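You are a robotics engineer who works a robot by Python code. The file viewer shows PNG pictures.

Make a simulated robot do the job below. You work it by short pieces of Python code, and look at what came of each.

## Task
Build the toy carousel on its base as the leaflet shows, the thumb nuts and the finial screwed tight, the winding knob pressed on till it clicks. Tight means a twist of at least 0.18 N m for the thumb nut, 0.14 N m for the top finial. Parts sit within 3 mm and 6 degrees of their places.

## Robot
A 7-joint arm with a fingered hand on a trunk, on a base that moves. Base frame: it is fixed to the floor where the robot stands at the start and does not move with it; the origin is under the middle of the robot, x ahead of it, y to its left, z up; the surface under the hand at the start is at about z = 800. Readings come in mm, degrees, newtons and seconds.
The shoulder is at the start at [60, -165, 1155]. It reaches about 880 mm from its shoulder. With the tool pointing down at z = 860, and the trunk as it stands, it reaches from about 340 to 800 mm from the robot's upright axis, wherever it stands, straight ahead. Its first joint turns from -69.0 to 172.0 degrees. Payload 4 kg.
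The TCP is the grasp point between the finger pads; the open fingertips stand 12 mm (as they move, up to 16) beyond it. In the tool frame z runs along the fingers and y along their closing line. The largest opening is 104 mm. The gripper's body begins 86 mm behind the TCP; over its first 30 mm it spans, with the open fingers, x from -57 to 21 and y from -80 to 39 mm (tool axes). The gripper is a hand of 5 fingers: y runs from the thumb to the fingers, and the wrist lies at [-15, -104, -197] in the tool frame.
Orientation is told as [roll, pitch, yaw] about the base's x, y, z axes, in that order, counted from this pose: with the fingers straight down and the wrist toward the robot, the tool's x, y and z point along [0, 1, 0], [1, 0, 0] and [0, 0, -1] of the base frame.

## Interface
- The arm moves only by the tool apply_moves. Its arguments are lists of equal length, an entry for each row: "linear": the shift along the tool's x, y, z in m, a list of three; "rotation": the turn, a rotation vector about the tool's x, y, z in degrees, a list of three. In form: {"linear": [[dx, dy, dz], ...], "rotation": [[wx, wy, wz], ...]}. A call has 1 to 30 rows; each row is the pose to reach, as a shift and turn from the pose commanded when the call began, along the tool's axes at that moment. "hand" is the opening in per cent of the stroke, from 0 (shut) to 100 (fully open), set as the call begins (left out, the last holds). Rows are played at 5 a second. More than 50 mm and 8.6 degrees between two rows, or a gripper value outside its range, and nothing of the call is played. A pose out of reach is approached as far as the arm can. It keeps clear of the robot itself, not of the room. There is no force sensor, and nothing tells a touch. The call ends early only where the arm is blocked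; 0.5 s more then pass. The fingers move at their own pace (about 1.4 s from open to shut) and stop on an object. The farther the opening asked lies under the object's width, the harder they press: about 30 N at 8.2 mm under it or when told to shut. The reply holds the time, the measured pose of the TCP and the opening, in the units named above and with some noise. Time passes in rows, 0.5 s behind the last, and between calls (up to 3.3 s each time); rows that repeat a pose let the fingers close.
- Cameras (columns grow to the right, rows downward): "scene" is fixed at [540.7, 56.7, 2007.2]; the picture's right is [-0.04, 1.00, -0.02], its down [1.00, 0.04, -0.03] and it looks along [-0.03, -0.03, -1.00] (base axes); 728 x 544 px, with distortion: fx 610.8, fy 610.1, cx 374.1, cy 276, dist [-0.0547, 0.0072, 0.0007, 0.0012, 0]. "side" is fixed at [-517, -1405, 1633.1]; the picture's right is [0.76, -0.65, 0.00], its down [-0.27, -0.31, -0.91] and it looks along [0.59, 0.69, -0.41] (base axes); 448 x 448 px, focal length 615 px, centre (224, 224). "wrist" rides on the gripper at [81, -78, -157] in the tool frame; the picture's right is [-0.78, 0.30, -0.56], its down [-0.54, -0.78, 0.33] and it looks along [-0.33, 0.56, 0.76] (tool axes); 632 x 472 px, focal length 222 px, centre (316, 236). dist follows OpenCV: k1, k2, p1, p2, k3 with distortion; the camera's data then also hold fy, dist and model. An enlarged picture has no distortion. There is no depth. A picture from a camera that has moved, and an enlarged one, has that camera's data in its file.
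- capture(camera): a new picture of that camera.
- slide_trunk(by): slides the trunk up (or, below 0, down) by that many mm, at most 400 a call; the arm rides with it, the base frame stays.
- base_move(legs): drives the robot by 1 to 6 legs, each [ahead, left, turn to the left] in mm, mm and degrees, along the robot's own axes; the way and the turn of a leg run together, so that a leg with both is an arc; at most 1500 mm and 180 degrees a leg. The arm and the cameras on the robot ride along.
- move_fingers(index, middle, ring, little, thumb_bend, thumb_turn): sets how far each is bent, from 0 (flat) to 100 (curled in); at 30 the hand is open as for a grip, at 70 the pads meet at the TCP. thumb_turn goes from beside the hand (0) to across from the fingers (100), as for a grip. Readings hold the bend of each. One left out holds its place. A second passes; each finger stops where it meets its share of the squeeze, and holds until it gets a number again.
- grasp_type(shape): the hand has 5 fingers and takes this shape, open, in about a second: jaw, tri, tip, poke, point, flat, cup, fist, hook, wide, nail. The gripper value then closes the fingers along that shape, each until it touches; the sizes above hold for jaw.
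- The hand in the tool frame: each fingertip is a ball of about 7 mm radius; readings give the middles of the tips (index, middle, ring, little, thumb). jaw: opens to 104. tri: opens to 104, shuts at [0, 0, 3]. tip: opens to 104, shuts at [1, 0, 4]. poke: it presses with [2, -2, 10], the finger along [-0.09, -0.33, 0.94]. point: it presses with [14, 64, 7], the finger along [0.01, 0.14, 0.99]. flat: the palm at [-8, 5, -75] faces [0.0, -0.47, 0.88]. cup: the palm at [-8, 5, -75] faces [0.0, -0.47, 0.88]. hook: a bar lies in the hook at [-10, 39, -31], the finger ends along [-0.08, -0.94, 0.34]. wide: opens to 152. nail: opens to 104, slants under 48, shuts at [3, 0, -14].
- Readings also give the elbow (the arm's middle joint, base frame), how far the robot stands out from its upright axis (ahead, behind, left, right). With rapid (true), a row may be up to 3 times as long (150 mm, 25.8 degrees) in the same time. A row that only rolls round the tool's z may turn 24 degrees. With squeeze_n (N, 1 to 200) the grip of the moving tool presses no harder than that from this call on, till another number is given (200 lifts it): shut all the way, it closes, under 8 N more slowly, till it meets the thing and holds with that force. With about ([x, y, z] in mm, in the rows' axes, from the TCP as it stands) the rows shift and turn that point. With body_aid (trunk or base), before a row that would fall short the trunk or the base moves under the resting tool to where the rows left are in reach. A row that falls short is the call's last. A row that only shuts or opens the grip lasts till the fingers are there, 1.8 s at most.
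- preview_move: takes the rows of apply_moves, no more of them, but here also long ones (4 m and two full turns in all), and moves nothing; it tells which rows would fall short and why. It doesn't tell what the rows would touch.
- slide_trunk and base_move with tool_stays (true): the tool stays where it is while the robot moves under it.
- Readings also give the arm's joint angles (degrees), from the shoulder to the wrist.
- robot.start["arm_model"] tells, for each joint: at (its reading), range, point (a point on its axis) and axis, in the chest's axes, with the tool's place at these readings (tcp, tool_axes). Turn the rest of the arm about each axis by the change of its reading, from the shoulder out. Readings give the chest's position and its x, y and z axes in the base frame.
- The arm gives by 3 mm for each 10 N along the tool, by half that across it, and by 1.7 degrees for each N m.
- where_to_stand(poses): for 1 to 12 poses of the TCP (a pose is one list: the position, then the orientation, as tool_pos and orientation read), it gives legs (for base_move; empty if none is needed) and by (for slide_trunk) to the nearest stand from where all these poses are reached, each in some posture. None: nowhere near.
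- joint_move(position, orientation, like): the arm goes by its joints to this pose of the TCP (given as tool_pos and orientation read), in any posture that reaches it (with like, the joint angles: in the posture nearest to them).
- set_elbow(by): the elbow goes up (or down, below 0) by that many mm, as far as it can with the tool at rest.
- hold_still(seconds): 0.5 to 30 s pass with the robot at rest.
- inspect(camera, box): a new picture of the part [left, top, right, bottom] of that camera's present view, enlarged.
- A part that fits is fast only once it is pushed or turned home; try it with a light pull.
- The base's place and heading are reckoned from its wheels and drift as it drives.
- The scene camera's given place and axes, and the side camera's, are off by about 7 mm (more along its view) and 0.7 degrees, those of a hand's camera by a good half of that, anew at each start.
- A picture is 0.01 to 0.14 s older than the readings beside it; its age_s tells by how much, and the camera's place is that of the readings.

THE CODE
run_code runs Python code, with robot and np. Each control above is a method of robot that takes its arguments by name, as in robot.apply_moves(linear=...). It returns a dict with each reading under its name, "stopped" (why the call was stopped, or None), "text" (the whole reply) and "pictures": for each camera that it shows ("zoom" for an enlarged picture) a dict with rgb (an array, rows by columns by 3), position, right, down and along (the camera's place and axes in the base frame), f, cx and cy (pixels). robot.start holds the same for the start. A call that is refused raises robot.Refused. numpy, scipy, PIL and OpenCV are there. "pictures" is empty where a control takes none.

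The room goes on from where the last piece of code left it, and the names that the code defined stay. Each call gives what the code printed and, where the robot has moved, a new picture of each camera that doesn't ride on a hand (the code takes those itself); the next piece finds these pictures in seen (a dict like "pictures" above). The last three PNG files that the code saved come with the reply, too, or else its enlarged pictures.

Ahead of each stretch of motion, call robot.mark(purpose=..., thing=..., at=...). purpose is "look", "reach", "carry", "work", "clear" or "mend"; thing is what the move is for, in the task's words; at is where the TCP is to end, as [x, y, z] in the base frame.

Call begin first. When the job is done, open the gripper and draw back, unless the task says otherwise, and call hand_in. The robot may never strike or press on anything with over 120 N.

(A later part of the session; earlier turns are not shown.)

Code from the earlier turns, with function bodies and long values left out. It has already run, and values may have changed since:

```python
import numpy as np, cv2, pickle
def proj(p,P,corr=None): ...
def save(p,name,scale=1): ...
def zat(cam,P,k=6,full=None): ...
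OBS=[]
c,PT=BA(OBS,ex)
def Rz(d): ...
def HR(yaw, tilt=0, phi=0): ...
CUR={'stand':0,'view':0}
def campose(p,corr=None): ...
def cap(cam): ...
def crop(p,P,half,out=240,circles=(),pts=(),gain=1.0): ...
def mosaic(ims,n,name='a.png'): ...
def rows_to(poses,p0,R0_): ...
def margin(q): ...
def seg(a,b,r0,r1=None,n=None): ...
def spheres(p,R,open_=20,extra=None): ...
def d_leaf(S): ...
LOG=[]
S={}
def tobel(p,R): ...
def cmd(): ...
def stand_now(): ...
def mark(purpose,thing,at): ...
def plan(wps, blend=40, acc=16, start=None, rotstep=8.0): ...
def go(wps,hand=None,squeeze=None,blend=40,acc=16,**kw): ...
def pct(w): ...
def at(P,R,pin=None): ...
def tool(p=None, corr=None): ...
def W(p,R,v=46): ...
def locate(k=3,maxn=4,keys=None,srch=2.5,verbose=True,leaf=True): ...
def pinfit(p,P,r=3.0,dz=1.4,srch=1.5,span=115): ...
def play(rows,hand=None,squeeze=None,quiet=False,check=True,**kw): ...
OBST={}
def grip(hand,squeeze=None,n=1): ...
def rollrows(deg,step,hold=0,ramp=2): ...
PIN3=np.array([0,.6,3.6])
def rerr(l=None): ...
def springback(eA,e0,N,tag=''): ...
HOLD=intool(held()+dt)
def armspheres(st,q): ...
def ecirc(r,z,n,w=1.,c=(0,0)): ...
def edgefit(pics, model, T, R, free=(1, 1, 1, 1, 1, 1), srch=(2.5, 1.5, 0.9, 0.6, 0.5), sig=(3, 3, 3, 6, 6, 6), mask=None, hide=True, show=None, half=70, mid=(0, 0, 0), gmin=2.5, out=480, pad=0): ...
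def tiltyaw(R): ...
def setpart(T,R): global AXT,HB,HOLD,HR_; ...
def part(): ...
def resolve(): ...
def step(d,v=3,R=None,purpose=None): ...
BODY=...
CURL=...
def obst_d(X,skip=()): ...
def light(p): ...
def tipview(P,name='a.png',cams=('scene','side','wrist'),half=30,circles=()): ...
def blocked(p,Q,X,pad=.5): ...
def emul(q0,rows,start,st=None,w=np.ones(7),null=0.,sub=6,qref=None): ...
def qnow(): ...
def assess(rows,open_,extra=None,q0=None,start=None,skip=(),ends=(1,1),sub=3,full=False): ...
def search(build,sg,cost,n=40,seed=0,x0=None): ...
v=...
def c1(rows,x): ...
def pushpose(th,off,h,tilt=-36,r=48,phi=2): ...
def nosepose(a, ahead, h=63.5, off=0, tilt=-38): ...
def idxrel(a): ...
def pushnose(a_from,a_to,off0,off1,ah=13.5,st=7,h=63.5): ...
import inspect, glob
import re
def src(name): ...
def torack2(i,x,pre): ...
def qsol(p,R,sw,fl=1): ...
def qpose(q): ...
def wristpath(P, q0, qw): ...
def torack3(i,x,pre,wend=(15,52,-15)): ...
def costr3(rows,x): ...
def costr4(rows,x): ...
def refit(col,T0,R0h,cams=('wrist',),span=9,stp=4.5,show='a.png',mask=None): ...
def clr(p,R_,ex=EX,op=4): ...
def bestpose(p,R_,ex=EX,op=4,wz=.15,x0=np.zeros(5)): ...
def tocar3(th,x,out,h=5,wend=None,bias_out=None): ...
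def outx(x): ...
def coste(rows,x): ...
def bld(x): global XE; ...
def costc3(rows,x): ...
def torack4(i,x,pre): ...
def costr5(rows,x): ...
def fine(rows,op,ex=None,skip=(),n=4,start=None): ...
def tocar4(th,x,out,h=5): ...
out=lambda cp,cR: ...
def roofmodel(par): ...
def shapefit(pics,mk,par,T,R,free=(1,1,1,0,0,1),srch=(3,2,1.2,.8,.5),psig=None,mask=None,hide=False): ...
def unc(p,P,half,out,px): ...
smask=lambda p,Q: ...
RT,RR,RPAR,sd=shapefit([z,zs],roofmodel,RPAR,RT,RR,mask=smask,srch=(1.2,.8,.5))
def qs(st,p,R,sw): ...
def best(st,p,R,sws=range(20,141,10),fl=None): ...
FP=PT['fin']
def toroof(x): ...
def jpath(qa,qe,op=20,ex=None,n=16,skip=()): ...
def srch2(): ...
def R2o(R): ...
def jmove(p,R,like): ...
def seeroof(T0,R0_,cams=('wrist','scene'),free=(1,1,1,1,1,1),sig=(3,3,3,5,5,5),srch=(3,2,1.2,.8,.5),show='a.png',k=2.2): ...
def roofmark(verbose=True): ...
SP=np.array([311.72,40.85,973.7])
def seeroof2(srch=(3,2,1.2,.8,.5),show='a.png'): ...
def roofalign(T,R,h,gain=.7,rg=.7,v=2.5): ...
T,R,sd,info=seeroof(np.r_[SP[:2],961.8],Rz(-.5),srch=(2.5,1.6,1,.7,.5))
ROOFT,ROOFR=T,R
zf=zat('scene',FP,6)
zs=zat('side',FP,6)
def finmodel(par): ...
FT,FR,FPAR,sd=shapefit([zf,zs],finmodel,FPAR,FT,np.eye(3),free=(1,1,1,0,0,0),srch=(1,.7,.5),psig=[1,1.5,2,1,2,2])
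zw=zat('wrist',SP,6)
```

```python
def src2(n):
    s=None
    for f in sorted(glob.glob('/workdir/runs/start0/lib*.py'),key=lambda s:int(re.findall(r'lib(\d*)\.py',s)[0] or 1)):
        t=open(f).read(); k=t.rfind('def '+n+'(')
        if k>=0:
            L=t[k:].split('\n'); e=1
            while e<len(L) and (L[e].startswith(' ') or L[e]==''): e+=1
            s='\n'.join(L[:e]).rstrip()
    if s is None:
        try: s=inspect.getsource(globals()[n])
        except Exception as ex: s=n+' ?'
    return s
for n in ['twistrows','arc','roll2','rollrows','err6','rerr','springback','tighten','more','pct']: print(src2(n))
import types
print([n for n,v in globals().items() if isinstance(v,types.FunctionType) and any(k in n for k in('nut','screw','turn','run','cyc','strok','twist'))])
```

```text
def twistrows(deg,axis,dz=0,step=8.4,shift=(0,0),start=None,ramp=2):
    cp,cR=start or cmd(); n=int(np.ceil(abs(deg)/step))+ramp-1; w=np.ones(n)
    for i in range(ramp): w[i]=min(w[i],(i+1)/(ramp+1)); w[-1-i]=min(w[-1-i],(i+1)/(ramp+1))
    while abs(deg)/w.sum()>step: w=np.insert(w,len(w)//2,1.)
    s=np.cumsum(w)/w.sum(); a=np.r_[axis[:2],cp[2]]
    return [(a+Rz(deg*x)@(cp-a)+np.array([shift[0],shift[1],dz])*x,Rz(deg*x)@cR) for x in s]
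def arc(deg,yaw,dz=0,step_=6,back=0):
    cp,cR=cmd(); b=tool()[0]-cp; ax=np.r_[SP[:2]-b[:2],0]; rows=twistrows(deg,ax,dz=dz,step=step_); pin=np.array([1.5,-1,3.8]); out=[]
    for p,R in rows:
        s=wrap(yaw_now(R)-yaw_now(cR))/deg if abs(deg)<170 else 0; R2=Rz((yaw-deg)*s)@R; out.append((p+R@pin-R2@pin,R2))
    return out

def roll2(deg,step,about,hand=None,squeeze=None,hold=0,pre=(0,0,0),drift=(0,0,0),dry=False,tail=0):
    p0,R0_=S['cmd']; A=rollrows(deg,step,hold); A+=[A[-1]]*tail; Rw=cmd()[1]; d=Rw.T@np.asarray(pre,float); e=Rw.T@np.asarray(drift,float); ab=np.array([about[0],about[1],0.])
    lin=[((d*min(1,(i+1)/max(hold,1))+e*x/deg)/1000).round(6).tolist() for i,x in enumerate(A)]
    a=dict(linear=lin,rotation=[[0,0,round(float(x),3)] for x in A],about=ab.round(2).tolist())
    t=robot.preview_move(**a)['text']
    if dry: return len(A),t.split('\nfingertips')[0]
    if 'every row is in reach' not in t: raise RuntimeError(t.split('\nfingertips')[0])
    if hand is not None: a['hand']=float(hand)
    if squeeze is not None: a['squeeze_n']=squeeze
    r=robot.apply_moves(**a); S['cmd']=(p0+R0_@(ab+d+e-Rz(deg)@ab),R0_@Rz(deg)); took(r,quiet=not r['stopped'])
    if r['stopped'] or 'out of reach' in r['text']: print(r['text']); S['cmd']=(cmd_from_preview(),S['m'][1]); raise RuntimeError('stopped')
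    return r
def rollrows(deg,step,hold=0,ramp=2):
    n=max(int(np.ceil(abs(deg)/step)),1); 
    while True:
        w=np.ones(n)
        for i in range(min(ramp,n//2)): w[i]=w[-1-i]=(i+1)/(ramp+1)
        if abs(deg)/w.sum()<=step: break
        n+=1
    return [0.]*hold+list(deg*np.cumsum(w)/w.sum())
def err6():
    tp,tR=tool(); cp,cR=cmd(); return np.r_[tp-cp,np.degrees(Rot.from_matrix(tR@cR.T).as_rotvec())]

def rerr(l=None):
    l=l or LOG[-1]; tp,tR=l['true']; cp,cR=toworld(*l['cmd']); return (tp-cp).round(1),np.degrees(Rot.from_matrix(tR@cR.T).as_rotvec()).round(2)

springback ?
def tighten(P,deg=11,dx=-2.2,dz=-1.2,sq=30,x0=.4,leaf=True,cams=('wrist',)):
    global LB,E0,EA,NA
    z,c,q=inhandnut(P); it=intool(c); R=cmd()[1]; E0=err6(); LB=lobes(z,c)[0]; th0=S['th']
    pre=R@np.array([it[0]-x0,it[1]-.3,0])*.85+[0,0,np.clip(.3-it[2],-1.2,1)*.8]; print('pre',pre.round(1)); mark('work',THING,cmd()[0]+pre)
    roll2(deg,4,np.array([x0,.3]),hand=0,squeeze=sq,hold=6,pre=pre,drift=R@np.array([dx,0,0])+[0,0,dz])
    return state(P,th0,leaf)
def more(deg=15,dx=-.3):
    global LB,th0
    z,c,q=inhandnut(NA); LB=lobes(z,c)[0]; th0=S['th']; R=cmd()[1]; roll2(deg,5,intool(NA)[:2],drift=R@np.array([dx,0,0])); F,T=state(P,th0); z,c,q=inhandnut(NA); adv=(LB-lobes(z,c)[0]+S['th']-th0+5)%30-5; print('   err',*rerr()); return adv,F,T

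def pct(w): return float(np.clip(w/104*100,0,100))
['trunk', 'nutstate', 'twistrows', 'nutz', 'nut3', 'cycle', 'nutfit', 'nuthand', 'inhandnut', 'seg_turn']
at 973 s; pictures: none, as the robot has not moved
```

```python
for n in ['cycle','state','wrench','load']: print(src2(n))
import dis
c=springback.__code__; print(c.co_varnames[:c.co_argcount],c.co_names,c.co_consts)
# how the third nut went
for L in LOG:
    r=L['r']
    if 425<r['t']<530 and 'true' in L: print(r['t'],np.round(r['tool_pos'],1),np.round(r['orientation'][2]),r['grip_width'],np.round(np.array(r['fingertips'])[[0,1,4]][:,:2]).astype(int).tolist())
```

```text
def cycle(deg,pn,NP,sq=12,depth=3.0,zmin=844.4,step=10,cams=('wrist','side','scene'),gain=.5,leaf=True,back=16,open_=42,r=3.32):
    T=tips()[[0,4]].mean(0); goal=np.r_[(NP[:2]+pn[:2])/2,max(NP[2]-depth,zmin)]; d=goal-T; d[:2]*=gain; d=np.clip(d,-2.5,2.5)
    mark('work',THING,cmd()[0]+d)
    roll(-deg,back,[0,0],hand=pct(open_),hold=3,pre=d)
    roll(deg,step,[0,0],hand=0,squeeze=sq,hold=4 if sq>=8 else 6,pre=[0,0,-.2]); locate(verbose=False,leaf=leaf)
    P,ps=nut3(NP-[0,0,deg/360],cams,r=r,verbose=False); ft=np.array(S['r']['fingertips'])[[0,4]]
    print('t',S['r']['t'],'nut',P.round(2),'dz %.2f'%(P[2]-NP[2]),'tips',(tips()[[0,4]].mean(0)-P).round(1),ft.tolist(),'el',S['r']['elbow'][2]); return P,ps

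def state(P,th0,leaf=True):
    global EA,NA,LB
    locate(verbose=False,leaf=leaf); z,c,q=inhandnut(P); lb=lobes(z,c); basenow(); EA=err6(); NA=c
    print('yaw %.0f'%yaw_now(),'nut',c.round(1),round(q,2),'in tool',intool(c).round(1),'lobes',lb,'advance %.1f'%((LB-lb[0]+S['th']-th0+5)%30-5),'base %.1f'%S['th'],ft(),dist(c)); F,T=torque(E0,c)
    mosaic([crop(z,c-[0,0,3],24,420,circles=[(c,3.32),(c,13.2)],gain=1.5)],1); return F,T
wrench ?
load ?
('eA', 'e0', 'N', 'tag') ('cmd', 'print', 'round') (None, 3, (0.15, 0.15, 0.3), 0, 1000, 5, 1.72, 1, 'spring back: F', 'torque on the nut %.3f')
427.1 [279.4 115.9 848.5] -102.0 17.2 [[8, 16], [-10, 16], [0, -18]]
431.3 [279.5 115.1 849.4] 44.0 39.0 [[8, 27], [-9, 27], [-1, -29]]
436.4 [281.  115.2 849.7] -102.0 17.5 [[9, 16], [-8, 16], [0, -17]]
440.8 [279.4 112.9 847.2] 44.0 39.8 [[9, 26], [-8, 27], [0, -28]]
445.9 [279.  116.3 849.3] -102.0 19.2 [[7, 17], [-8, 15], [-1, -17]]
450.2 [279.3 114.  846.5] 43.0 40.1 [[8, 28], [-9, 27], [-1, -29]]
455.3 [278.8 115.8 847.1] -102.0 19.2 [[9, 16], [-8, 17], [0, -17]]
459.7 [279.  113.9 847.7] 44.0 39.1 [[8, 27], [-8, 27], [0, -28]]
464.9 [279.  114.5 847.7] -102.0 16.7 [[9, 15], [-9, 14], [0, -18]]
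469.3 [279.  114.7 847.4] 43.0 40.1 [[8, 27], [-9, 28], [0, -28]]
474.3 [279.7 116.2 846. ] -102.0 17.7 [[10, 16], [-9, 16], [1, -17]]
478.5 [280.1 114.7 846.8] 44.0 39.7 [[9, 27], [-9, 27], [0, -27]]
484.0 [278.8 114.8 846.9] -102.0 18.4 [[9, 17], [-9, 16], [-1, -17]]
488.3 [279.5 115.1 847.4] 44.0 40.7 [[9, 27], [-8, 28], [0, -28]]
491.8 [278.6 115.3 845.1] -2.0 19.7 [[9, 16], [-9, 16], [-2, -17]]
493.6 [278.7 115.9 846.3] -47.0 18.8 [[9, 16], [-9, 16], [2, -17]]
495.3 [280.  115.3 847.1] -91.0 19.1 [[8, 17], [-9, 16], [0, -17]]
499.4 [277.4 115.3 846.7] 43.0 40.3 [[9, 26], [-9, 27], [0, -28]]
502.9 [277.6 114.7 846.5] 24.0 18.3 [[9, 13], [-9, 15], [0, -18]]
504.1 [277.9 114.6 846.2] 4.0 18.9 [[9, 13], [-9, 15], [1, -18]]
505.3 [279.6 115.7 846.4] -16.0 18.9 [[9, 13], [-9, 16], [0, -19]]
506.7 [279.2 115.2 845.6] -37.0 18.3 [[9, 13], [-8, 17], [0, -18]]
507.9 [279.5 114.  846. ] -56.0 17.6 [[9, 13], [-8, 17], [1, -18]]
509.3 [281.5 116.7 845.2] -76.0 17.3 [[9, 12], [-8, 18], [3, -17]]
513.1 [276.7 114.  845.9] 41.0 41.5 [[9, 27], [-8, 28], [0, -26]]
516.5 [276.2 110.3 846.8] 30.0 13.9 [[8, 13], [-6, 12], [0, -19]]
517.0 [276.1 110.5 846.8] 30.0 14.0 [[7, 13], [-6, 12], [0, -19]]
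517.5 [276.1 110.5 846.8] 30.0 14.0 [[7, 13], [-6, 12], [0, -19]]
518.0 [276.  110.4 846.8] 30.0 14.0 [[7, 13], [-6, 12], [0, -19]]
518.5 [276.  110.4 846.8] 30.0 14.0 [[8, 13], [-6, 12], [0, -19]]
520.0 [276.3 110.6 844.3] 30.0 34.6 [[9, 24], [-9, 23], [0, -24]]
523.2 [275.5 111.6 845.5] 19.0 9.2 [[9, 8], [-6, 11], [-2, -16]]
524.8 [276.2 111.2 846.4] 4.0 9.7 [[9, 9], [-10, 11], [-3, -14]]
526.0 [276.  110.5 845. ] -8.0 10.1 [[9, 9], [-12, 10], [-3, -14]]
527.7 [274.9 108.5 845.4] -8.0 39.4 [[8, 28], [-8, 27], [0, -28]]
at 973 s; pictures: none, as the robot has not moved
```

```python
def fingers(open_):
    y=open_/2+7; k=y*.55+31.5; f=seg([0,-y,3],[2,-y*.7-18,-30],8,11)+seg([2,-y*.7-18,-30],[5,-42,-85],11,17)
    f+=seg([9,y,3.5],[10,k,-32],8,10)+seg([10,k,-32],[12,28,-66],10,11)+seg([-9,y,3.5],[-9,k,-32],8,10)+seg([-9,k,-32],[-10,28,-66],10,11)
    return np.array(f)
OBST['roofc']=(np.r_[SP[:2],950],68); OBST['roofh']=(np.r_[SP[:2],963.2],12); OBST['fin']=(FT.copy(),12.5)
print(CURL.round().tolist()[:3],len(CURL),len(BODY))
FG=FT-[0,0,15.6]; st=stand_now()
for yw in (-56,-50,-45,-40,-30,-15,0):
    R=HR(yw,0,0); p=at(FG,R,PIN3); d=obst_d(spheres(p,R,36),('fin',)); s=''
    for sw in (20,50,80,110,140):
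        q=qsol(p,R,sw,0); X=armspheres(st,q); s+=' sw%d:l%d m%d'%(sw,d_leaf(X),margin(q).min())
    print(yw,{k:round(v) for k,v in sorted(d.items(),key=lambda kv:kv[1])[:3]},s)
```

```text
[[-10.0, 26.0, -66.0, 10.0], [-10.0, 26.0, -59.0, 10.0], [-10.0, 26.0, -52.0, 10.0]] 57 83
-56 {'wall': 10, 'table': 13, 'leaf': 61}  sw20:l20 m37 sw50:l20 m34 sw80:l22 m37 sw110:l25 m41 sw140:l28 m26
-50 {'table': 13, 'wall': 15, 'leaf': 63}  sw20:l23 m40 sw50:l24 m38 sw80:l26 m40 sw110:l29 m43 sw140:l35 m27
-45 {'wall': 12, 'table': 13, 'leaf': 66}  sw20:l28 m39 sw50:l29 m41 sw80:l30 m39 sw110:l35 m39 sw140:l40 m29
-40 {'wall': 10, 'table': 13, 'leaf': 70}  sw20:l34 m39 sw50:l34 m44 sw80:l37 m37 sw110:l43 m36 sw140:l46 m30
-30 {'wall': 7, 'table': 13, 'leaf': 66}  sw20:l50 m37 sw50:l49 m44 sw80:l52 m34 sw110:l60 m30 sw140:l57 m34
-15 {'wall': 4, 'table': 13, 'leaf': 46}  sw20:l72 m36 sw50:l75 m42 sw80:l77 m30 sw110:l86 m23 sw140:l79 m38
0 {'wall': 5, 'table': 13, 'leaf': 41}  sw20:l98 m36 sw50:l102 m41 sw80:l104 m28 sw110:l113 m18 sw140:l105 m21
at 973 s; pictures: none, as the robot has not moved
```

```python
YF=-47; S['bias']=(np.array([-.8,-.5,1.5]),np.eye(3)); RF=HR(YF,0,0); GF=W(at(FG,RF,PIN3),RF)[0]; cp,cR=cmd()
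def tofin(x):
    w=[(cp+[0,0,30],cR,16),(np.array([345+x[0],-130,995+x[1]]),HR(52+x[2],0,0),46),(np.array([480+x[3],-400+x[4],930+x[5]]),HR(12+x[6],0,0),46),(np.array([680,-475+x[7],880]),HR(-28+x[8],0,0),46),(GF+[-4,0,34],RF,30),(GF+[-1,0,22],RF,10)]
    rows=plan(w,blend=[16,110,110,40,8],acc=14); return rows+[rows[-1]]
def costf(rows,x):
    o=assess(rows,38,ends=(3,4)); return o['n']+2*max(0,25-o['hand'][0])+2*max(0,28-o['arm'])+max(0,15-o['m'])+.7*max(0,o['dq']-14)+.02*np.abs(x).sum()
rows=tofin(np.zeros(9)); o=assess(rows,38,ends=(2,2),full=True)
rows=search(tofin,[20,8,8,20,15,10,8,8,5],costf,n=30); o=assess(rows,38,ends=(2,2),full=True); print(emul(qnow(),rows,cmd())[::2].round().astype(int))
```

```text
roofh:7/99 spin:15/99 spin:8/99 roofh:31/99 roofc:36/99 roofc:65/99 roofc:105/99 roofc:146/99 leaf:135/99 leaf:114/99 leaf:94/99 leaf:72/99 leaf:55/99 leaf:59/99 leaf:80/99 table:92/99 leaf:54/99 leaf:20/99 leaf:15/78 fin:22/52 fin:14/33 fin:10/31 fin:7/31 fin:7/31
n 24 arm 31 margin 0 dq 9 q [43, 83, -102, 84, 46, -54, 144] elbow [ 559. -519. 1322.] miss 3
search cost 43.0 [-70.2   0.7 -14.9 -19.8  -3.6  -9.5 -10.8 -15.2  -4.3]
roofh:7/99 spin:15/99 spin:9/99 roofh:29/99 roofc:34/99 roofc:51/99 roofc:78/99 roofc:113/99 stand:145/99 stand:132/99 stand:122/99 stand:112/99 leaf:96/99 leaf:76/99 leaf:75/99 leaf:92/99 table:88/99 leaf:58/99 leaf:28/99 leaf:26/84 fin:25/55 fin:15/35 fin:10/31 fin:7/31 fin:7/31
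n 25 arm 31 margin 0 dq 10 q [41, 84, -100, 84, 46, -54, 144] elbow [ 559. -519. 1321.] miss 3
[[  62   38  -96  117   22  -70   81]
 [  62   39  -95  124   21  -79   87]
 [  55   38  -96  134   15 -100  103]
 [  47   38  -97  141   10 -115  117]
 [  42   50 -104  144    2 -115  128]
 [  37   66 -109  144   -6 -106  136]
 [  33   81 -113  144  -11  -93  146]
 [  32   92 -113  136   -8  -77  154]
 [  35   97 -110  124    3  -64  157]
 [  38   97 -107  109   18  -53  154]
 [  40   91 -103   95   36  -52  147]
 [  42   85 -101   86   46  -55  143]
 [  42   84 -101   84   46  -54  144]]
at 973 s; pictures: none, as the robot has not moved
```

```python
def tofin(x):
    w=[(cp+[0,0,34],cR,16),(np.array([335+x[0],-70+x[9],995]),HR(70+x[2],0,0),46),(np.array([420+x[10],-250,900+x[1]]),HR(45+x[11],0,0),46),(np.array([520+x[3],-430+x[4],885+x[5]]),HR(10+x[6],0,0),46),(np.array([680,-488+x[7],875]),HR(-30+x[8],0,0),46),(GF+[-4,0,34],RF,30),(GF+[-1,0,22],RF,10)]
    rows=plan(w,blend=[12,60,100,100,40,8],acc=14); return rows+[rows[-1]]
def costf(rows,x):
    o=assess(rows,38,ends=(4,4)); return o['n']+2*max(0,25-o['hand'][0])+2*max(0,28-o['arm'])+1.5*max(0,12-o['m'])+.7*max(0,o['dq']-14)+.01*np.abs(x).sum()
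rows=tofin(np.zeros(12)); o=assess(rows,38,ends=(2,2),full=True)
rows=search(tofin,[12,8,6,15,15,6,8,6,4,10,12,8],costf,n=40); o=assess(rows,38,ends=(2,2),full=True); print(emul(qnow(),rows,cmd())[::2].round().astype(int)); print(' '.join('%s:%d'%(k,d) for d,k in fine(rows,38)))
```

```text
roofh:7/99 spin:17/99 spin:13/99 spin:24/99 roofc:31/99 roofc:48/99 roofc:79/99 roofc:114/99 stand:92/99 stand:78/99 leaf:63/99 leaf:42/99 leaf:30/99 leaf:45/99 table:72/99 table:70/99 table:68/99 leaf:57/99 leaf:32/99 leaf:25/87 fin:23/58 fin:14/35 fin:10/31 fin:7/31 fin:7/31
n 25 arm 31 margin 5 dq 11 q [41, 84, -100, 84, 46, -54, 144] elbow [ 559. -520. 1321.] miss 3
search cost 33.9 [ 23.2   0.1 -13.4 -33.7 -18.9  -0.1 -12.3  -5.5  -3.6   4.1   7.8 -12.1]
roofh:7/99 spin:17/99 spin:13/99 spin:29/99 roofc:33/99 roofc:56/99 roofc:92/99 leaf:114/99 stand:91/99 stand:77/99 leaf:62/99 leaf:48/99 leaf:50/99 stand:73/99 table:72/99 table:69/99 leaf:65/99 leaf:34/99 leaf:30/86 fin:25/57 fin:14/35 fin:10/31 fin:7/31 fin:7/31
n 24 arm 31 margin 6 dq 10 q [38, 84, -98, 84, 46, -54, 143] elbow [ 558. -521. 1320.] miss 3
[[  62   38  -96  117   22  -70   81]
 [  63   41  -95  122   23  -75   83]
 [  59   51  -96  133   17  -83   93]
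 [  50   61 -100  138    6  -84  104]
 [  42   70 -104  137   -6  -81  116]
 [  34   78 -108  135  -13  -79  131]
 [  28   84 -111  133  -16  -78  149]
 [  27   91 -111  127  -10  -70  161]
 [  31   95 -107  116    6  -58  161]
 [  35   94 -102  101   26  -51  152]
 [  39   87  -98   89   43  -54  144]
 [  39   84  -98   84   46  -54  143]]
roofc:4 roofh:9 spin:13 spin:13 roofc:32 roofc:36 roofc:64 roofc:101 stand:91 stand:77 leaf:62 leaf:48 leaf:46 leaf:53 table:72 table:69 leaf:65 leaf:34 leaf:28 fin:25 fin:14 fin:10 fin:7 fin:7
at 973 s; pictures: none, as the robot has not moved
```

```python
THING='finial'; mark('reach','finial',GF); play(rows)
def seefin(T0,R0_=np.eye(3),cams=('wrist','scene','side'),free=(1,1,1,0,0,0),sig=(3,3,3,5,5,5),srch=(2.5,1.5,1,.7,.5),show='a.png',pad=.5,mask=None):
    pics=[zat(c,T0+R0_@[0,0,-18],6 if c!='wrist' else 5) for c in cams]
    return edgefit(pics,finmodel(FPAR),T0,R0_,free=free,sig=sig,srch=srch,show=show,half=30,out=460,mid=(0,0,-18),pad=pad,mask=mask)
locate(leaf=True,verbose=True); T,R,sd,info=seefin(FT,cams=('wrist',),srch=(4,3,2,1.2,.8,.5)); print((T-FT).round(1),sd,info); tp,tR=tool(); print('pinch-goal',(tp+tR@PIN3-(T-[0,0,15.6])).round(1))
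tipview(FG,name='b.png',half=70); save(cap('wrist')['rgb'],'c.png')
```

```text
t 977.5 p [ 739.6 -452.1  846.9] err [1.5 1.3 0.3] [-0.2  0.3  0.2] w 38.1 q [40, 84, -99, 84, 46, -54, 143] 
loc n 0 0 rms 0.00 sd [0.9 0.9 0.9] true-cmd [0.  2.7 0.9] [-0.   0.3  0.1] true-cam [0. 0. 0.] true-read [-1.5  1.5  0.6]
[0.1 1.9 1. ] [0.08 0.45 0.77 0.   0.   0.  ] [('wrist', 88, 0.83)]
pinch-goal [-0.3  1.3 20.4]
at 978 s; pictures: scene, side, a.png, b.png, c.png
```

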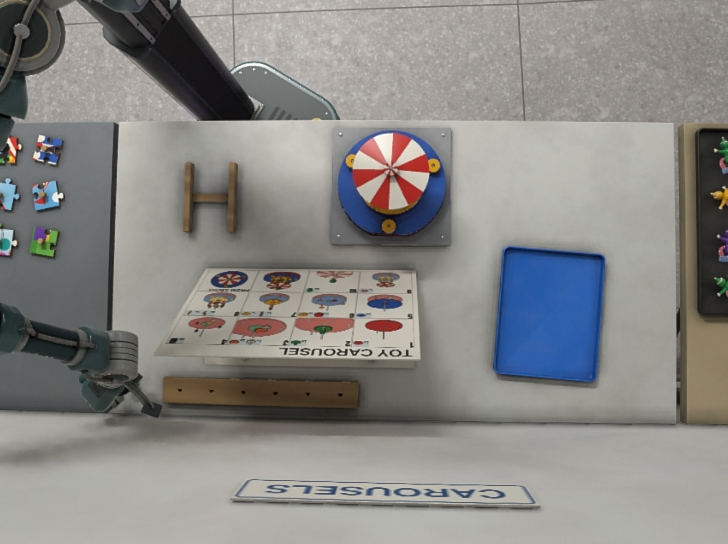

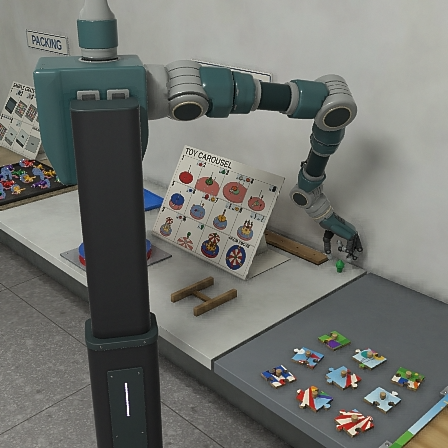

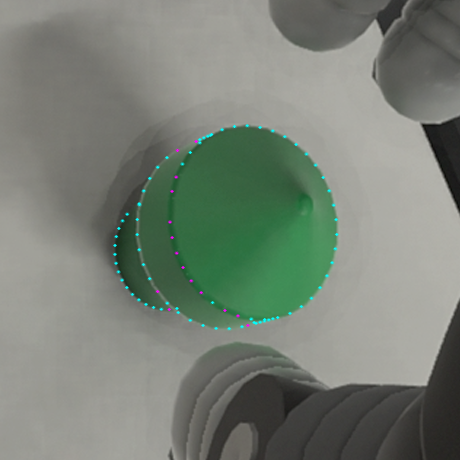

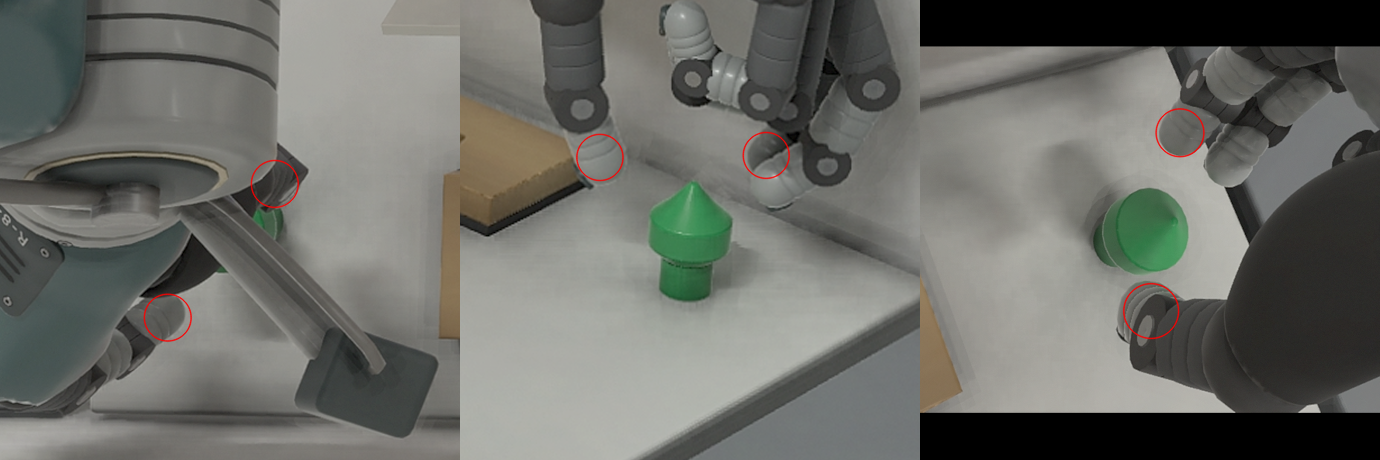

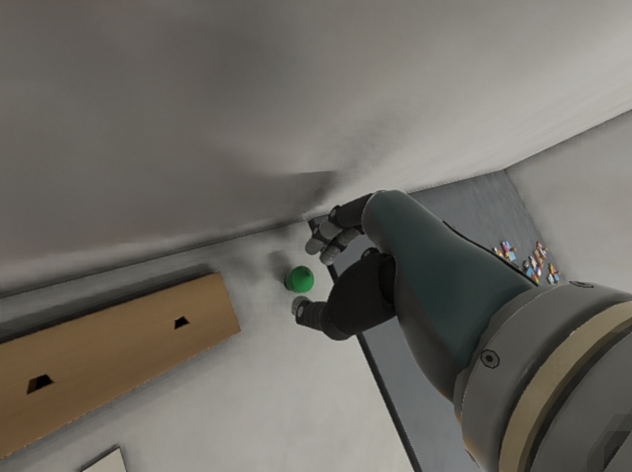

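```python
zc=zat('scene',SP,6); Tr,Rr,sd,info=edgefit([zc],roofmodel(RPAR),ROOFT,ROOFR,sig=(3,3,.5,2,2,2),srch=(1.5,1,.7,.5),hide=False); print('roof',Tr.round(2),tiltyaw(Rr),sd,info)
b_=max((pinfit(zc,SP+[dx,dy,0],2.9,2.0,srch=1.2) for dx in(-1,0,1) for dy in(-1,0,1)),key=lambda x:x[1]); print('spindle',b_); save(crop(zc,SP,16,600,gain=1.2,pts=[SP]),'c.png')
cp,cR=cmd(); d=(T-[0,0,15.8])-(tp+tR@PIN3); p=cp+d*[.8,.8,1]; mark('reach','finial',p)
rows=plan([(p+[0,0,8],cR,7),(p,cR,4)],blend=3,acc=4); rows+=[rows[-1]]; play(rows,hand=pct(36))
T,R,sd,info=seefin(T,cams=('wrist',)); tp,tR=tool(); print((T-FT).round(1),sd,info,'pinch-goal',(tp+tR@PIN3-(T-[0,0,15.8])).round(1),'(by fixed cams',(tp+tR@PIN3-(FT-[0,0,15.8])).round(1),')'); tipview(FG,name='b.png',half=40,cams=('side','wrist'))
```

```text
roof [311.23  40.26 963.22] (array([0.1, 0.2]), -0.1) [0.1  0.06 0.44 0.19 0.17 0.05] [('scene', 340, 0.97)]
spindle (array([310.98,  40.73, 973.7 ]), 0.746031746031746)
t 978.8 p [ 737.5 -454.1  825.3] err [-0.9  0.3 -0.6] [-0.2  0.3  0.2] w 38.1 q [38, 80, -100, 81, 45, -52, 145] 
[-1.   0.9  0.5] [0.08 0.44 0.68 0.   0.   0.  ] [('wrist', 94, 0.8)] pinch-goal [-1.6 -0.9 -0.3] (by fixed cams [-2.7  0.   0.2] )
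at 979 s; pictures: scene, side, c.png, a.png, b.png
```

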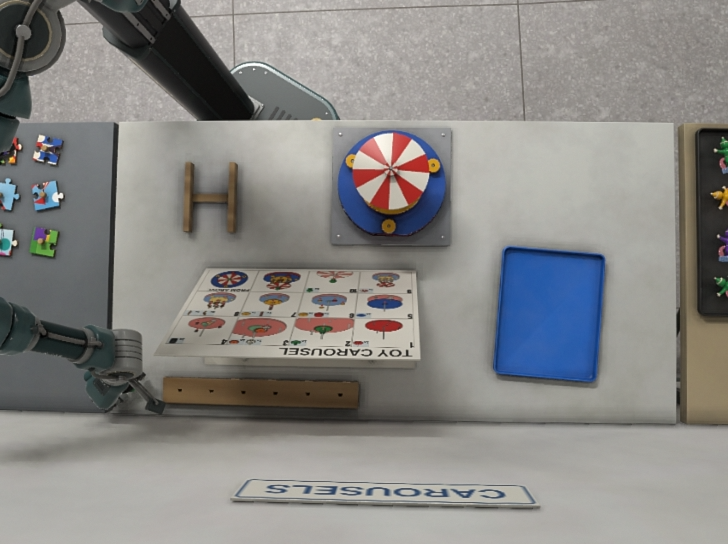

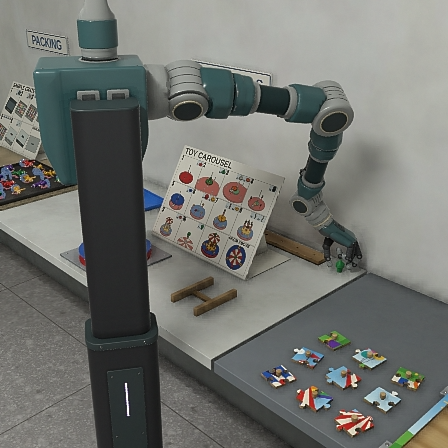

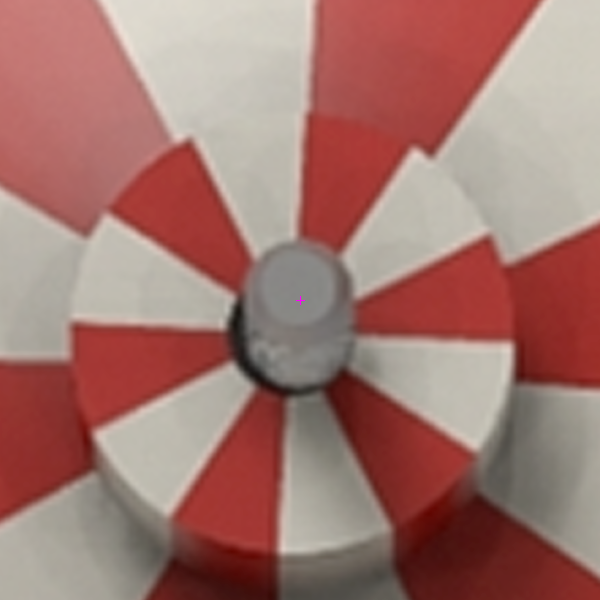

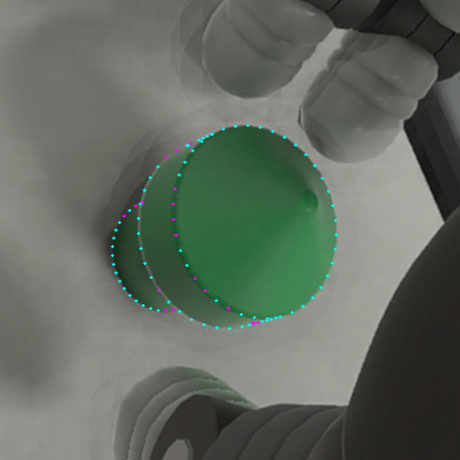

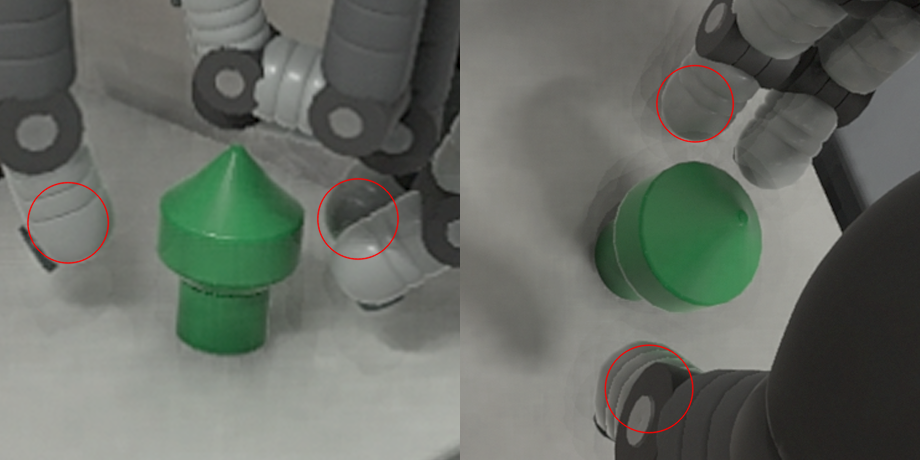

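```python
print(S['r']['t'],S['r']['grip_width'],cmd()[0].round(1))
SP=np.array([311.2,40.75,974.2])
T,R,sd,info=seefin(FT,cams=('wrist',),show=None); tp,tR=tool(); d=(T-[0,0,15.8])-(tp+tR@PIN3); print('move',d.round(1))
assert S['r']['grip_width']>30 and np.linalg.norm(d)<3.5
cp,cR=cmd(); p=cp+d*[.65,.65,.3]; mark('reach','finial',p); play([(p,cR)]*6,hand=0,squeeze=9,check=False)
def f3(): return np.array(S['r']['fingertips'])[[0,1,4]]
T,R,sd,info=seefin(T,cams=('wrist',),free=(1,1,1,1,1,0),sig=(2,2,1,4,4,4),show='b.png'); setpart(T,R); print('gripped',(T-FT).round(1),tiltyaw(R)[0],sd,info,f3().tolist(),'tip in tool',HOLD.round(1))
F=f3(); assert abs(F[0,0]-F[1,0])>14 and min(F[0,1],F[1,1])>11 and F[2,1]<-13
cp,cR=cmd(); p=cp+[-3,0,15]; mark('carry','finial',p); go([(cp+[0,0,5],cR,4),(p,cR,6)],acc=4,blend=3)
T0,R0h=part(); T,R,sd,info=seefin(T0,R0h,cams=('wrist',),free=(1,1,1,1,1,0),sig=(1.5,1.5,1,5,5,5)); print('lifted',(T-FT).round(1),'slid',(T-T0).round(1),tiltyaw(R)[0],sd,info,f3().tolist())
T2,R2,sd,info=seefin(T,R,cams=('wrist','side'),free=(1,1,1,1,1,0),sig=(1.5,1.5,1,5,5,5),show='a.png'); print('with side',(T2-T).round(1),tiltyaw(R2)[0],sd,info)
```

```text
978.8 38.1 [ 738.3 -454.4  825.9]
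move [1.6 0.7 0.1]
t 980.5 p [ 738.8 -454.   825.8] err [-0.6 -0.2 -0.1] [-0.2  0.1  0.2] w 20.3 q [38, 80, -100, 81, 45, -52, 144] 
gripped [0.2 1.  0.4] [ 1.4 -0.3] [0.3  0.6  0.68 0.72 0.71 0.  ] [('wrist', 62, 0.82)] [[9.0, 15.2, 3.1], [-8.6, 15.0, 4.4], [0.9, -17.7, 3.8]] tip in tool [  1.2   0.3 -12.6]
t 981.8 p [ 735.2 -453.7  840.9] err [-1.2  0.1 -0. ] [-0.2  0.1  0.2] w 19.8 q [39, 83, -99, 84, 45, -54, 144] 
lifted [-1.   0.5 15.7] slid [-0.5 -0.   0.1] [ 0.5 -1. ] [0.24 0.61 0.67 0.75 0.61 0.  ] [('wrist', 64, 0.88)] [[8.3, 15.8, 2.9], [-8.6, 14.6, 3.8], [0.1, -18.2, 1.6]]
with side [-0.8  0.5 -0.9] [ 1.3 -1.2] [0.32 0.32 0.14 0.71 0.78 0.  ] [('wrist', 38, 0.37), ('side', 72, 0.82)]
at 982 s; pictures: scene, side, b.png, a.png
```

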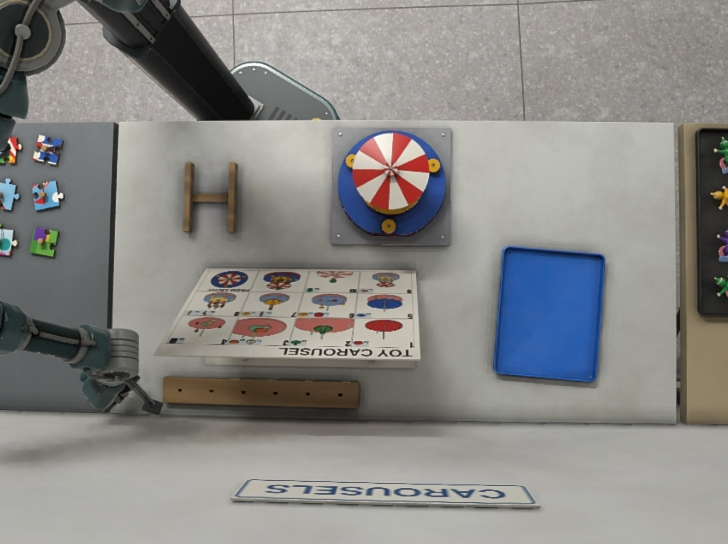

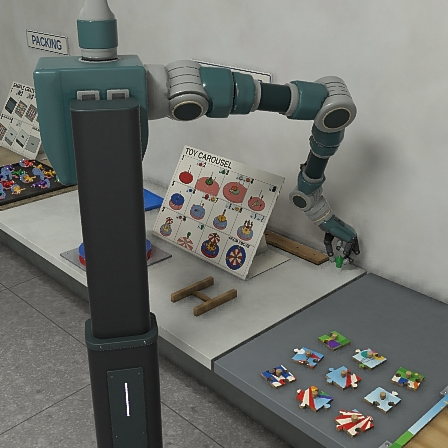

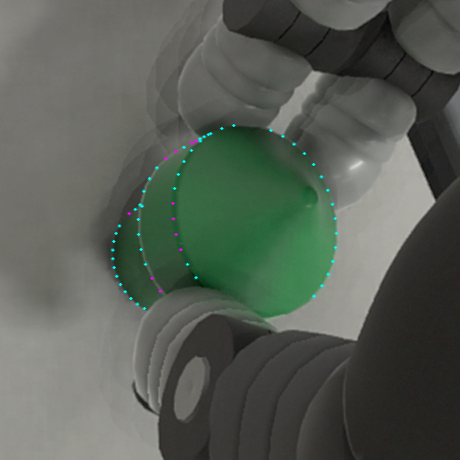

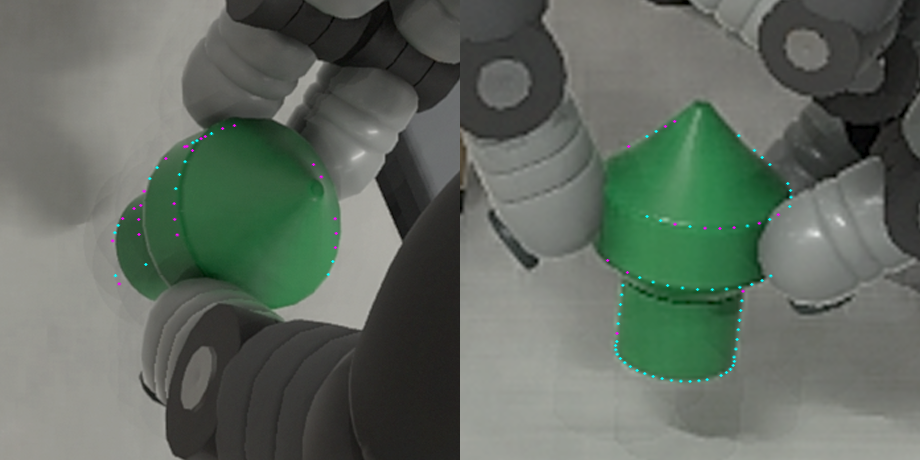

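```python
setpart(T,R); OBST.pop('fin',None); OBST['spin']=(SP.copy(),3); S['bias']=(np.array([-.5,0,1.]),np.eye(3)); cp,cR=cmd(); YS=205
EXF=np.array([[*(HOLD+HR_@[0,0,-z_]),r_] for z_,r_ in((16,12.5),(29,8))])
RS=HR(YS,0,0); Rh=RS@HR_; GS=SP+[0,0,4.5]-RS@(HOLD+HR_@[0,0,-36.2])-S['bias'][0]; print(GS,tiltyaw(Rh)[0])
def tospin(x):
    w=[(np.array([690,-484+x[7],868]),HR(-32,0,0),36),(np.array([510+x[3],-440+x[4],890+x[5]]),HR(15+x[6],0,0),46),(np.array([425+x[10],-250,930+x[1]]),HR(85+x[11],0,0),46),(np.array([345+x[0],-80+x[9],1016]),HR(150+x[2],0,0),46),(GS+[0,0,14],RS,36),(GS,RS,6)]
    rows=plan(w,blend=[40,100,100,70,10],acc=12,rotstep=8.4); return rows+[rows[-1]]
def costs(rows,x):
    o=assess(rows,20,EXF,ends=(2,6)); return o['n']+2*max(0,25-o['hand'][0])+2*max(0,28-o['arm'])+1.5*max(0,12-o['m'])+.7*max(0,o['dq']-14)+.01*np.abs(x).sum()
rows=tospin(np.zeros(12)); o=assess(rows,20,EXF,ends=(2,2),full=True)
rows=search(tospin,[12,8,8,15,15,6,8,6,0,10,12,8],costs,n=30); o=assess(rows,20,EXF,ends=(2,2),full=True); print(emul(qnow(),rows,cmd())[::3].round().astype(int))
q=o['q']; pose=rows[-1]
for k in range(6):
    for sg in (-1,1):
        rr=[(pose[0],Rz(sg*a_)@pose[1]) for a_ in rollrows(170,12)]; oo=assess(rr,36,q0=q,start=pose,ends=(0,0),skip=('spin','roofh','roofc')); q=oo['q']; pose=rr[-1]
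        if k in(0,1,5): print(k,sg,q.round().astype(int).tolist(),'m %.0f dq %.0f arm %.0f'%(oo['m'],oo['dq'],oo['arm']),oo['hand'])
```

```text
[ 310.69   41.54 1001.17] [-1.   0.1]
table:19/37 table:29/51 leaf:26/81 leaf:25/99 table:50/99 table:54/99 table:58/99 table:63/99 leaf:66/99 leaf:51/99 leaf:46/99 leaf:46/99 leaf:50/99 leaf:54/99 leaf:65/99 leaf:77/99 stand:89/99 stand:98/99 stand:111/99 stand:126/99 roofc:111/99 roofc:96/99 roofc:83/99 roofc:69/99 roofc:60/99 roofc:52/99 roofc:44/99 roofc:42/99 roofc:42/99 spin:27/99 spin:18/99 spin:15/99 spin:9/99 spin:3/99 spin:3/99
n 35 arm 37 margin 10 dq 22 q [70, 26, -87, 78, 110, -84, -97] elbow [ 505. -196. 1261.] miss 5
search cost 44.0 [0. 0. 0. 0. 0. 0. 0. 0. 0. 0. 0. 0.]
table:19/37 table:29/51 leaf:26/81 leaf:25/99 table:50/99 table:54/99 table:58/99 table:63/99 leaf:66/99 leaf:51/99 leaf:46/99 leaf:46/99 leaf:50/99 leaf:54/99 leaf:65/99 leaf:77/99 stand:89/99 stand:98/99 stand:111/99 stand:126/99 roofc:111/99 roofc:96/99 roofc:83/99 roofc:69/99 roofc:60/99 roofc:52/99 roofc:44/99 roofc:42/99 roofc:42/99 spin:27/99 spin:18/99 spin:15/99 spin:9/99 spin:3/99 spin:3/99
n 35 arm 37 margin 10 dq 22 q [70, 26, -87, 78, 110, -84, -97] elbow [ 505. -196. 1261.] miss 5
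[[  39   84  -99   87   42  -54  145]
 [  34   95 -104  107   14  -51  153]
 [  29   96 -110  121  -14  -58  155]
 [  27   95 -112  129  -30  -60  143]
 [  28   95 -108  132  -36  -49  124]
 [  32   93 -100  134  -25  -34   95]
 [  39   88  -91  134   19  -24   41]
 [  54   77  -90  129   69  -33  -14]
 [  63   62  -87  118   94  -48  -44]
 [  67   46  -86  102  106  -65  -69]
 [  70   29  -86   82  111  -82  -92]
 [  70   26  -87   78  111  -84  -97]]
0 -1 [49, 24, -77, 113, 17, -108, 98] m 7 dq 21 arm 119 (np.float64(55.499719168666), 'col')
0 1 [71, 26, -89, 78, 112, -82, -97] m 10 dq 21 arm 119 (np.float64(55.51937864312702), 'col')
1 -1 [52, 25, -79, 113, 19, -107, 101] m 8 dq 22 arm 124 (np.float64(55.499719168666), 'col')
1 1 [73, 26, -92, 78, 114, -81, -98] m 11 dq 22 arm 124 (np.float64(55.51937864312702), 'col')
5 -1 [64, 25, -92, 113, 29, -102, 111] m 13 dq 29 arm 153 (np.float64(55.499719168666), 'col')
5 1 [80, 25, -103, 78, 123, -75, -101] m 15 dq 29 arm 153 (np.float64(55.51937864312702), 'col')
at 982 s; pictures: none, as the robot has not moved
```

```python
mark('carry','finial',GS); play(rows)
def hubmark(verbose=True,k=2.4):
    # tie this hand-camera view to the roof as the scene camera sees it now
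    global ROOFT,ROOFR
    v=CUR['view']; OBS[:]=[o for o in OBS if not(o[0].startswith('rf_') and o[1].get('view')==v)]
    zc=zat('scene',ROOFT-[0,0,12],6); best=None
    for dy_ in (0,-6,6,-12,12):
        f=edgefit([zc],roofmodel(RPAR),ROOFT,Rz(dy_)@ROOFR,free=(1,1,0,0,0,1),sig=(2,2,1,2,2,8),srch=(2.5,1.5,1,.7,.5),pad=2)
        if best is None or f[3][0][1]*f[3][0][2]>best[3][0][1]*best[3][0][2]: best=f
        if f[3][0][2]>.88 and f[3][0][1]>60: break
    Ts,Rs_,sds,infs=best
    if infs[0][1]>40 and infs[0][2]>.7: ROOFT,ROOFR=np.r_[Ts[:2],963.2],Rz(tiltyaw(Rs_)[1])
    z=zat('wrist',ROOFT-[0,0,12],k); T,R,sd,info=edgefit([z],roofmodel(RPAR),ROOFT,ROOFR,sig=(4,4,4,1,1,2),srch=(4,3,2,1.2,.8,.5),pad=1,mask=lambda p,Q:~blocked(p,Q,FSPH(),0),show='',half=75,out=460,mid=(0,0,-12)); S['visr']=S['vis']
    if info[0][2]>.55:
        for j,d in enumerate(([0,0,0],[60,0,-19],[-60,0,-19],[0,60,-19],[0,-60,-19])):
            n='rf_%d_%d'%(v,j); PT[n]=ROOFT+ROOFR@d; OBS.append((n,light(z),proj(z,T+R@d),.5))
    resolve()
    if verbose: print('  roof',ROOFT[:2].round(2),'%.1f'%tiltyaw(ROOFR)[1],infs,'wrist',(T-ROOFT).round(1),tiltyaw(R)[0],info,'err',*rerr())
FINP=None
def FSPH():
    T=FINP if FINP is not None else part()[0]; return np.array([[*(T-[0,0,z_]),r_] for z_,r_ in((5,7),(12,13.5),(19,13.5),(27,9),(33,9))])
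print(src2('blocked'))
locate(leaf=True,verbose=False); hubmark()
T0,R0h=part(); T,R,sd,info=seefin(T0,R0h,cams=('wrist',),free=(1,1,1,1,1,0),sig=(1,1,.7,4,4,4),show=''); v=S['vis']; print('bore-spindle',(T+R@[0,0,-36.2]-SP).round(2),'slid',(T-T0).round(1),tiltyaw(R)[0],sd,info,f3().tolist())
mosaic(v+S['visr']+[crop(zat('scene',SP,6),SP,60,460,gain=1.3)],3,'a.png')
```

```text
Traceback (most recent call last):
  File "code400", line 1, in <module>
    mark('carry','finial',GS); play(rows)
                               ~~~~^^^^^^
RuntimeError: would fall short: row 23 (row 23: joint 6, 7 at its end (1 is at the shoulder); short by 16.0 mm and 207.0 degrees; another posture of the arm reaches the last pose; with body_aid the robot looks for a place from which the rows are in reach)
at 982 s; pictures: scene, side
```

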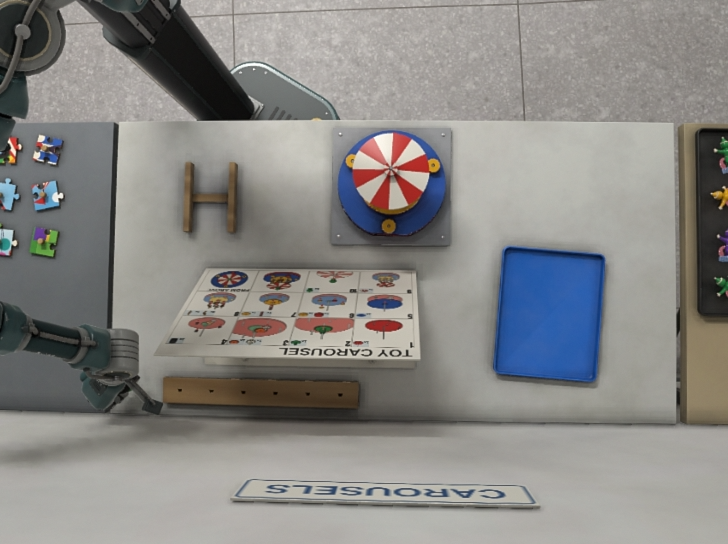

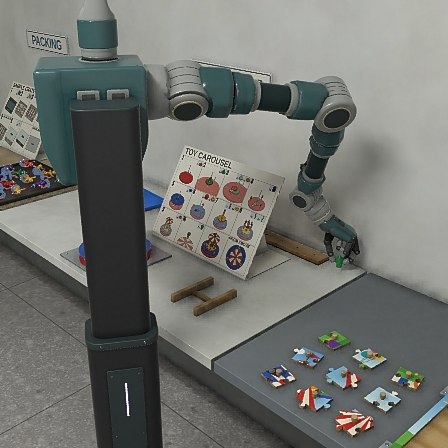

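```python
print(src2('rows_to'))
_rows_to0=globals().get('_rows_to0',rows_to)
def rows_to(ps,p0,R0_):
    a=_rows_to0(ps,p0,R0_); prev_=np.zeros(3); out=[]
    for w in np.array(a['rotation'],float):
        n=np.linalg.norm(w)
        if n>1e-6:
            w2=w*(n-360)/n
            if np.linalg.norm(w2-prev_)<np.linalg.norm(w-prev_): w=w2
        out.append([round(float(v),3) for v in w]); prev_=w
    a['rotation']=out; return a
a=rows_to([tobel(*x) for x in rows[:29]],*S['cmd']); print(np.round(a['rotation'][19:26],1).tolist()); print(robot.preview_move(**a)['text'].split('\nfingertips')[0][:300]); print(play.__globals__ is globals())
```

```text
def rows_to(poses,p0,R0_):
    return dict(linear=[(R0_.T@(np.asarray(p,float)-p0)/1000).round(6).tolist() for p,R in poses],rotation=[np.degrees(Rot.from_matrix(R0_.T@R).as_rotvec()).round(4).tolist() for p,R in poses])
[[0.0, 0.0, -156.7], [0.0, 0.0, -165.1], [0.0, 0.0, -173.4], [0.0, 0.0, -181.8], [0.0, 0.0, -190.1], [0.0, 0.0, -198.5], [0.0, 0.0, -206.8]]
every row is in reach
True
at 982 s; pictures: scene, side
```

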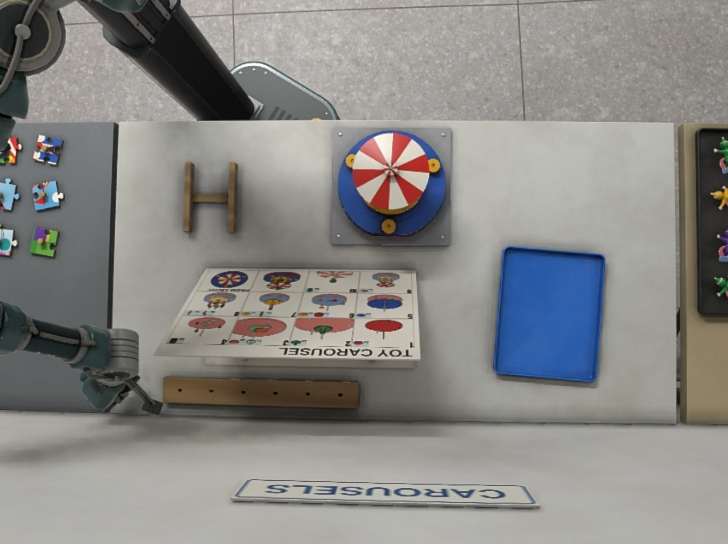

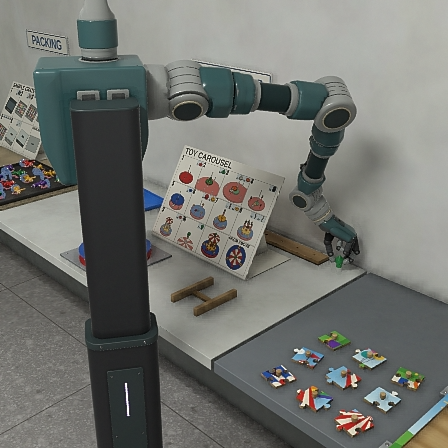

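```python
mark('carry','finial',GS); play(rows)
FINP=None
def FSPH():
    T=FINP if FINP is not None else part()[0]; return np.array([[*(T-[0,0,z_]),r_] for z_,r_ in((5,7),(12,13.5),(19,13.5),(27,9),(33,9))])
def hubmark(verbose=True,k=2.4):
    # tie this hand-camera view to the roof as the scene camera sees it now
    global ROOFT,ROOFR
    v=CUR['view']; OBS[:]=[o for o in OBS if not(o[0].startswith('rf_') and o[1].get('view')==v)]
    zc=zat('scene',ROOFT-[0,0,12],6); best=None
    for dy_ in (0,-4,4,-8,8,-12,12):
        f=edgefit([zc],roofmodel(RPAR),ROOFT,Rz(dy_)@ROOFR,free=(1,1,0,0,0,1),sig=(2,2,1,2,2,8),srch=(2.5,1.5,1,.7,.5),pad=2)
        if best is None or f[3][0][1]*f[3][0][2]>best[3][0][1]*best[3][0][2]: best=f
        if f[3][0][2]>.88 and f[3][0][1]>60: break
    Ts,Rs_,sds,infs=best
    if infs[0][1]>40 and infs[0][2]>.7: ROOFT,ROOFR=np.r_[Ts[:2],963.2],Rz(tiltyaw(Rs_)[1])
    z=zat('wrist',ROOFT-[0,0,12],k); T,R,sd,info=edgefit([z],roofmodel(RPAR),ROOFT,ROOFR,sig=(4,4,4,1,1,2),srch=(4,3,2,1.2,.8,.5),pad=1,mask=lambda p,Q:~blocked(p,Q,FSPH(),0),show='',half=75,out=460,mid=(0,0,-12)); S['visr']=S['vis']
    if info[0][2]>.55:
        for j,d in enumerate(([0,0,0],[60,0,-19],[-60,0,-19],[0,60,-19],[0,-60,-19])):
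            n='rf_%d_%d'%(v,j); PT[n]=ROOFT+ROOFR@d; OBS.append((n,light(z),proj(z,T+R@d),.5))
    resolve()
    if verbose: print('  roof',ROOFT[:2].round(2),'%.1f'%tiltyaw(ROOFR)[1],infs,'wrist',(T-ROOFT).round(1),tiltyaw(R)[0],info,'err',*rerr())
locate(leaf=True,verbose=False); hubmark(); hubmark()
T0,R0h=part(); T,R,sd,info=seefin(T0,R0h,cams=('wrist',),free=(1,1,1,1,1,0),sig=(1,1,.7,4,4,4),show=''); v=S['vis']; print('bore-spindle',(T+R@[0,0,-36.2]-SP).round(2),'slid',(T-T0).round(1),tiltyaw(R)[0],sd,info,f3().tolist())
mosaic(v+S['visr']+[crop(zat('scene',SP,6),SP,60,460,gain=1.3)],3,'a.png')
```

```text
t 988.4 p [ 323.    -3.2 1015.7] err [-0.2 -0.3  0.3] [-0.3  0.2  0.1] w 19.0 q [66, 40, -84, 96, 107, -71, -77] 
t 989.7 p [ 310.5   40.5 1002.1] err [-0.1 -1.   0.9] [-0.1  0.2 -0. ] w 18.9 q [69, 26, -86, 79, 110, -84, -96] 
  roof [311.38  40.34] -0.1 [('scene', 62, 1.0)] wrist [-0.1 -0.1 -0.2] [0.1 0.1] [('wrist', 248, 0.83)] err [-2.  -0.6  1.4] [-0.12  0.13  0.01]
  roof [311.29  40.23] -0.2 [('scene', 62, 0.98)] wrist [ 0.   0.2 -0.2] [0.1 0.3] [('wrist', 246, 0.86)] err [-2.  -0.6  1.5] [-0.09  0.12  0.02]
bore-spindle [-1.82 -0.21  4.71] slid [ 0.4  0.  -0.2] [ 0.1 -0.5] [0.47 0.25 0.53 0.6  0.69 0.  ] [('wrist', 60, 0.95)] [[8.3, 16.3, 3.5], [-9.4, 15.1, 2.7], [-0.2, -17.3, 2.7]]
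at 990 s; pictures: scene, side, a.png
```

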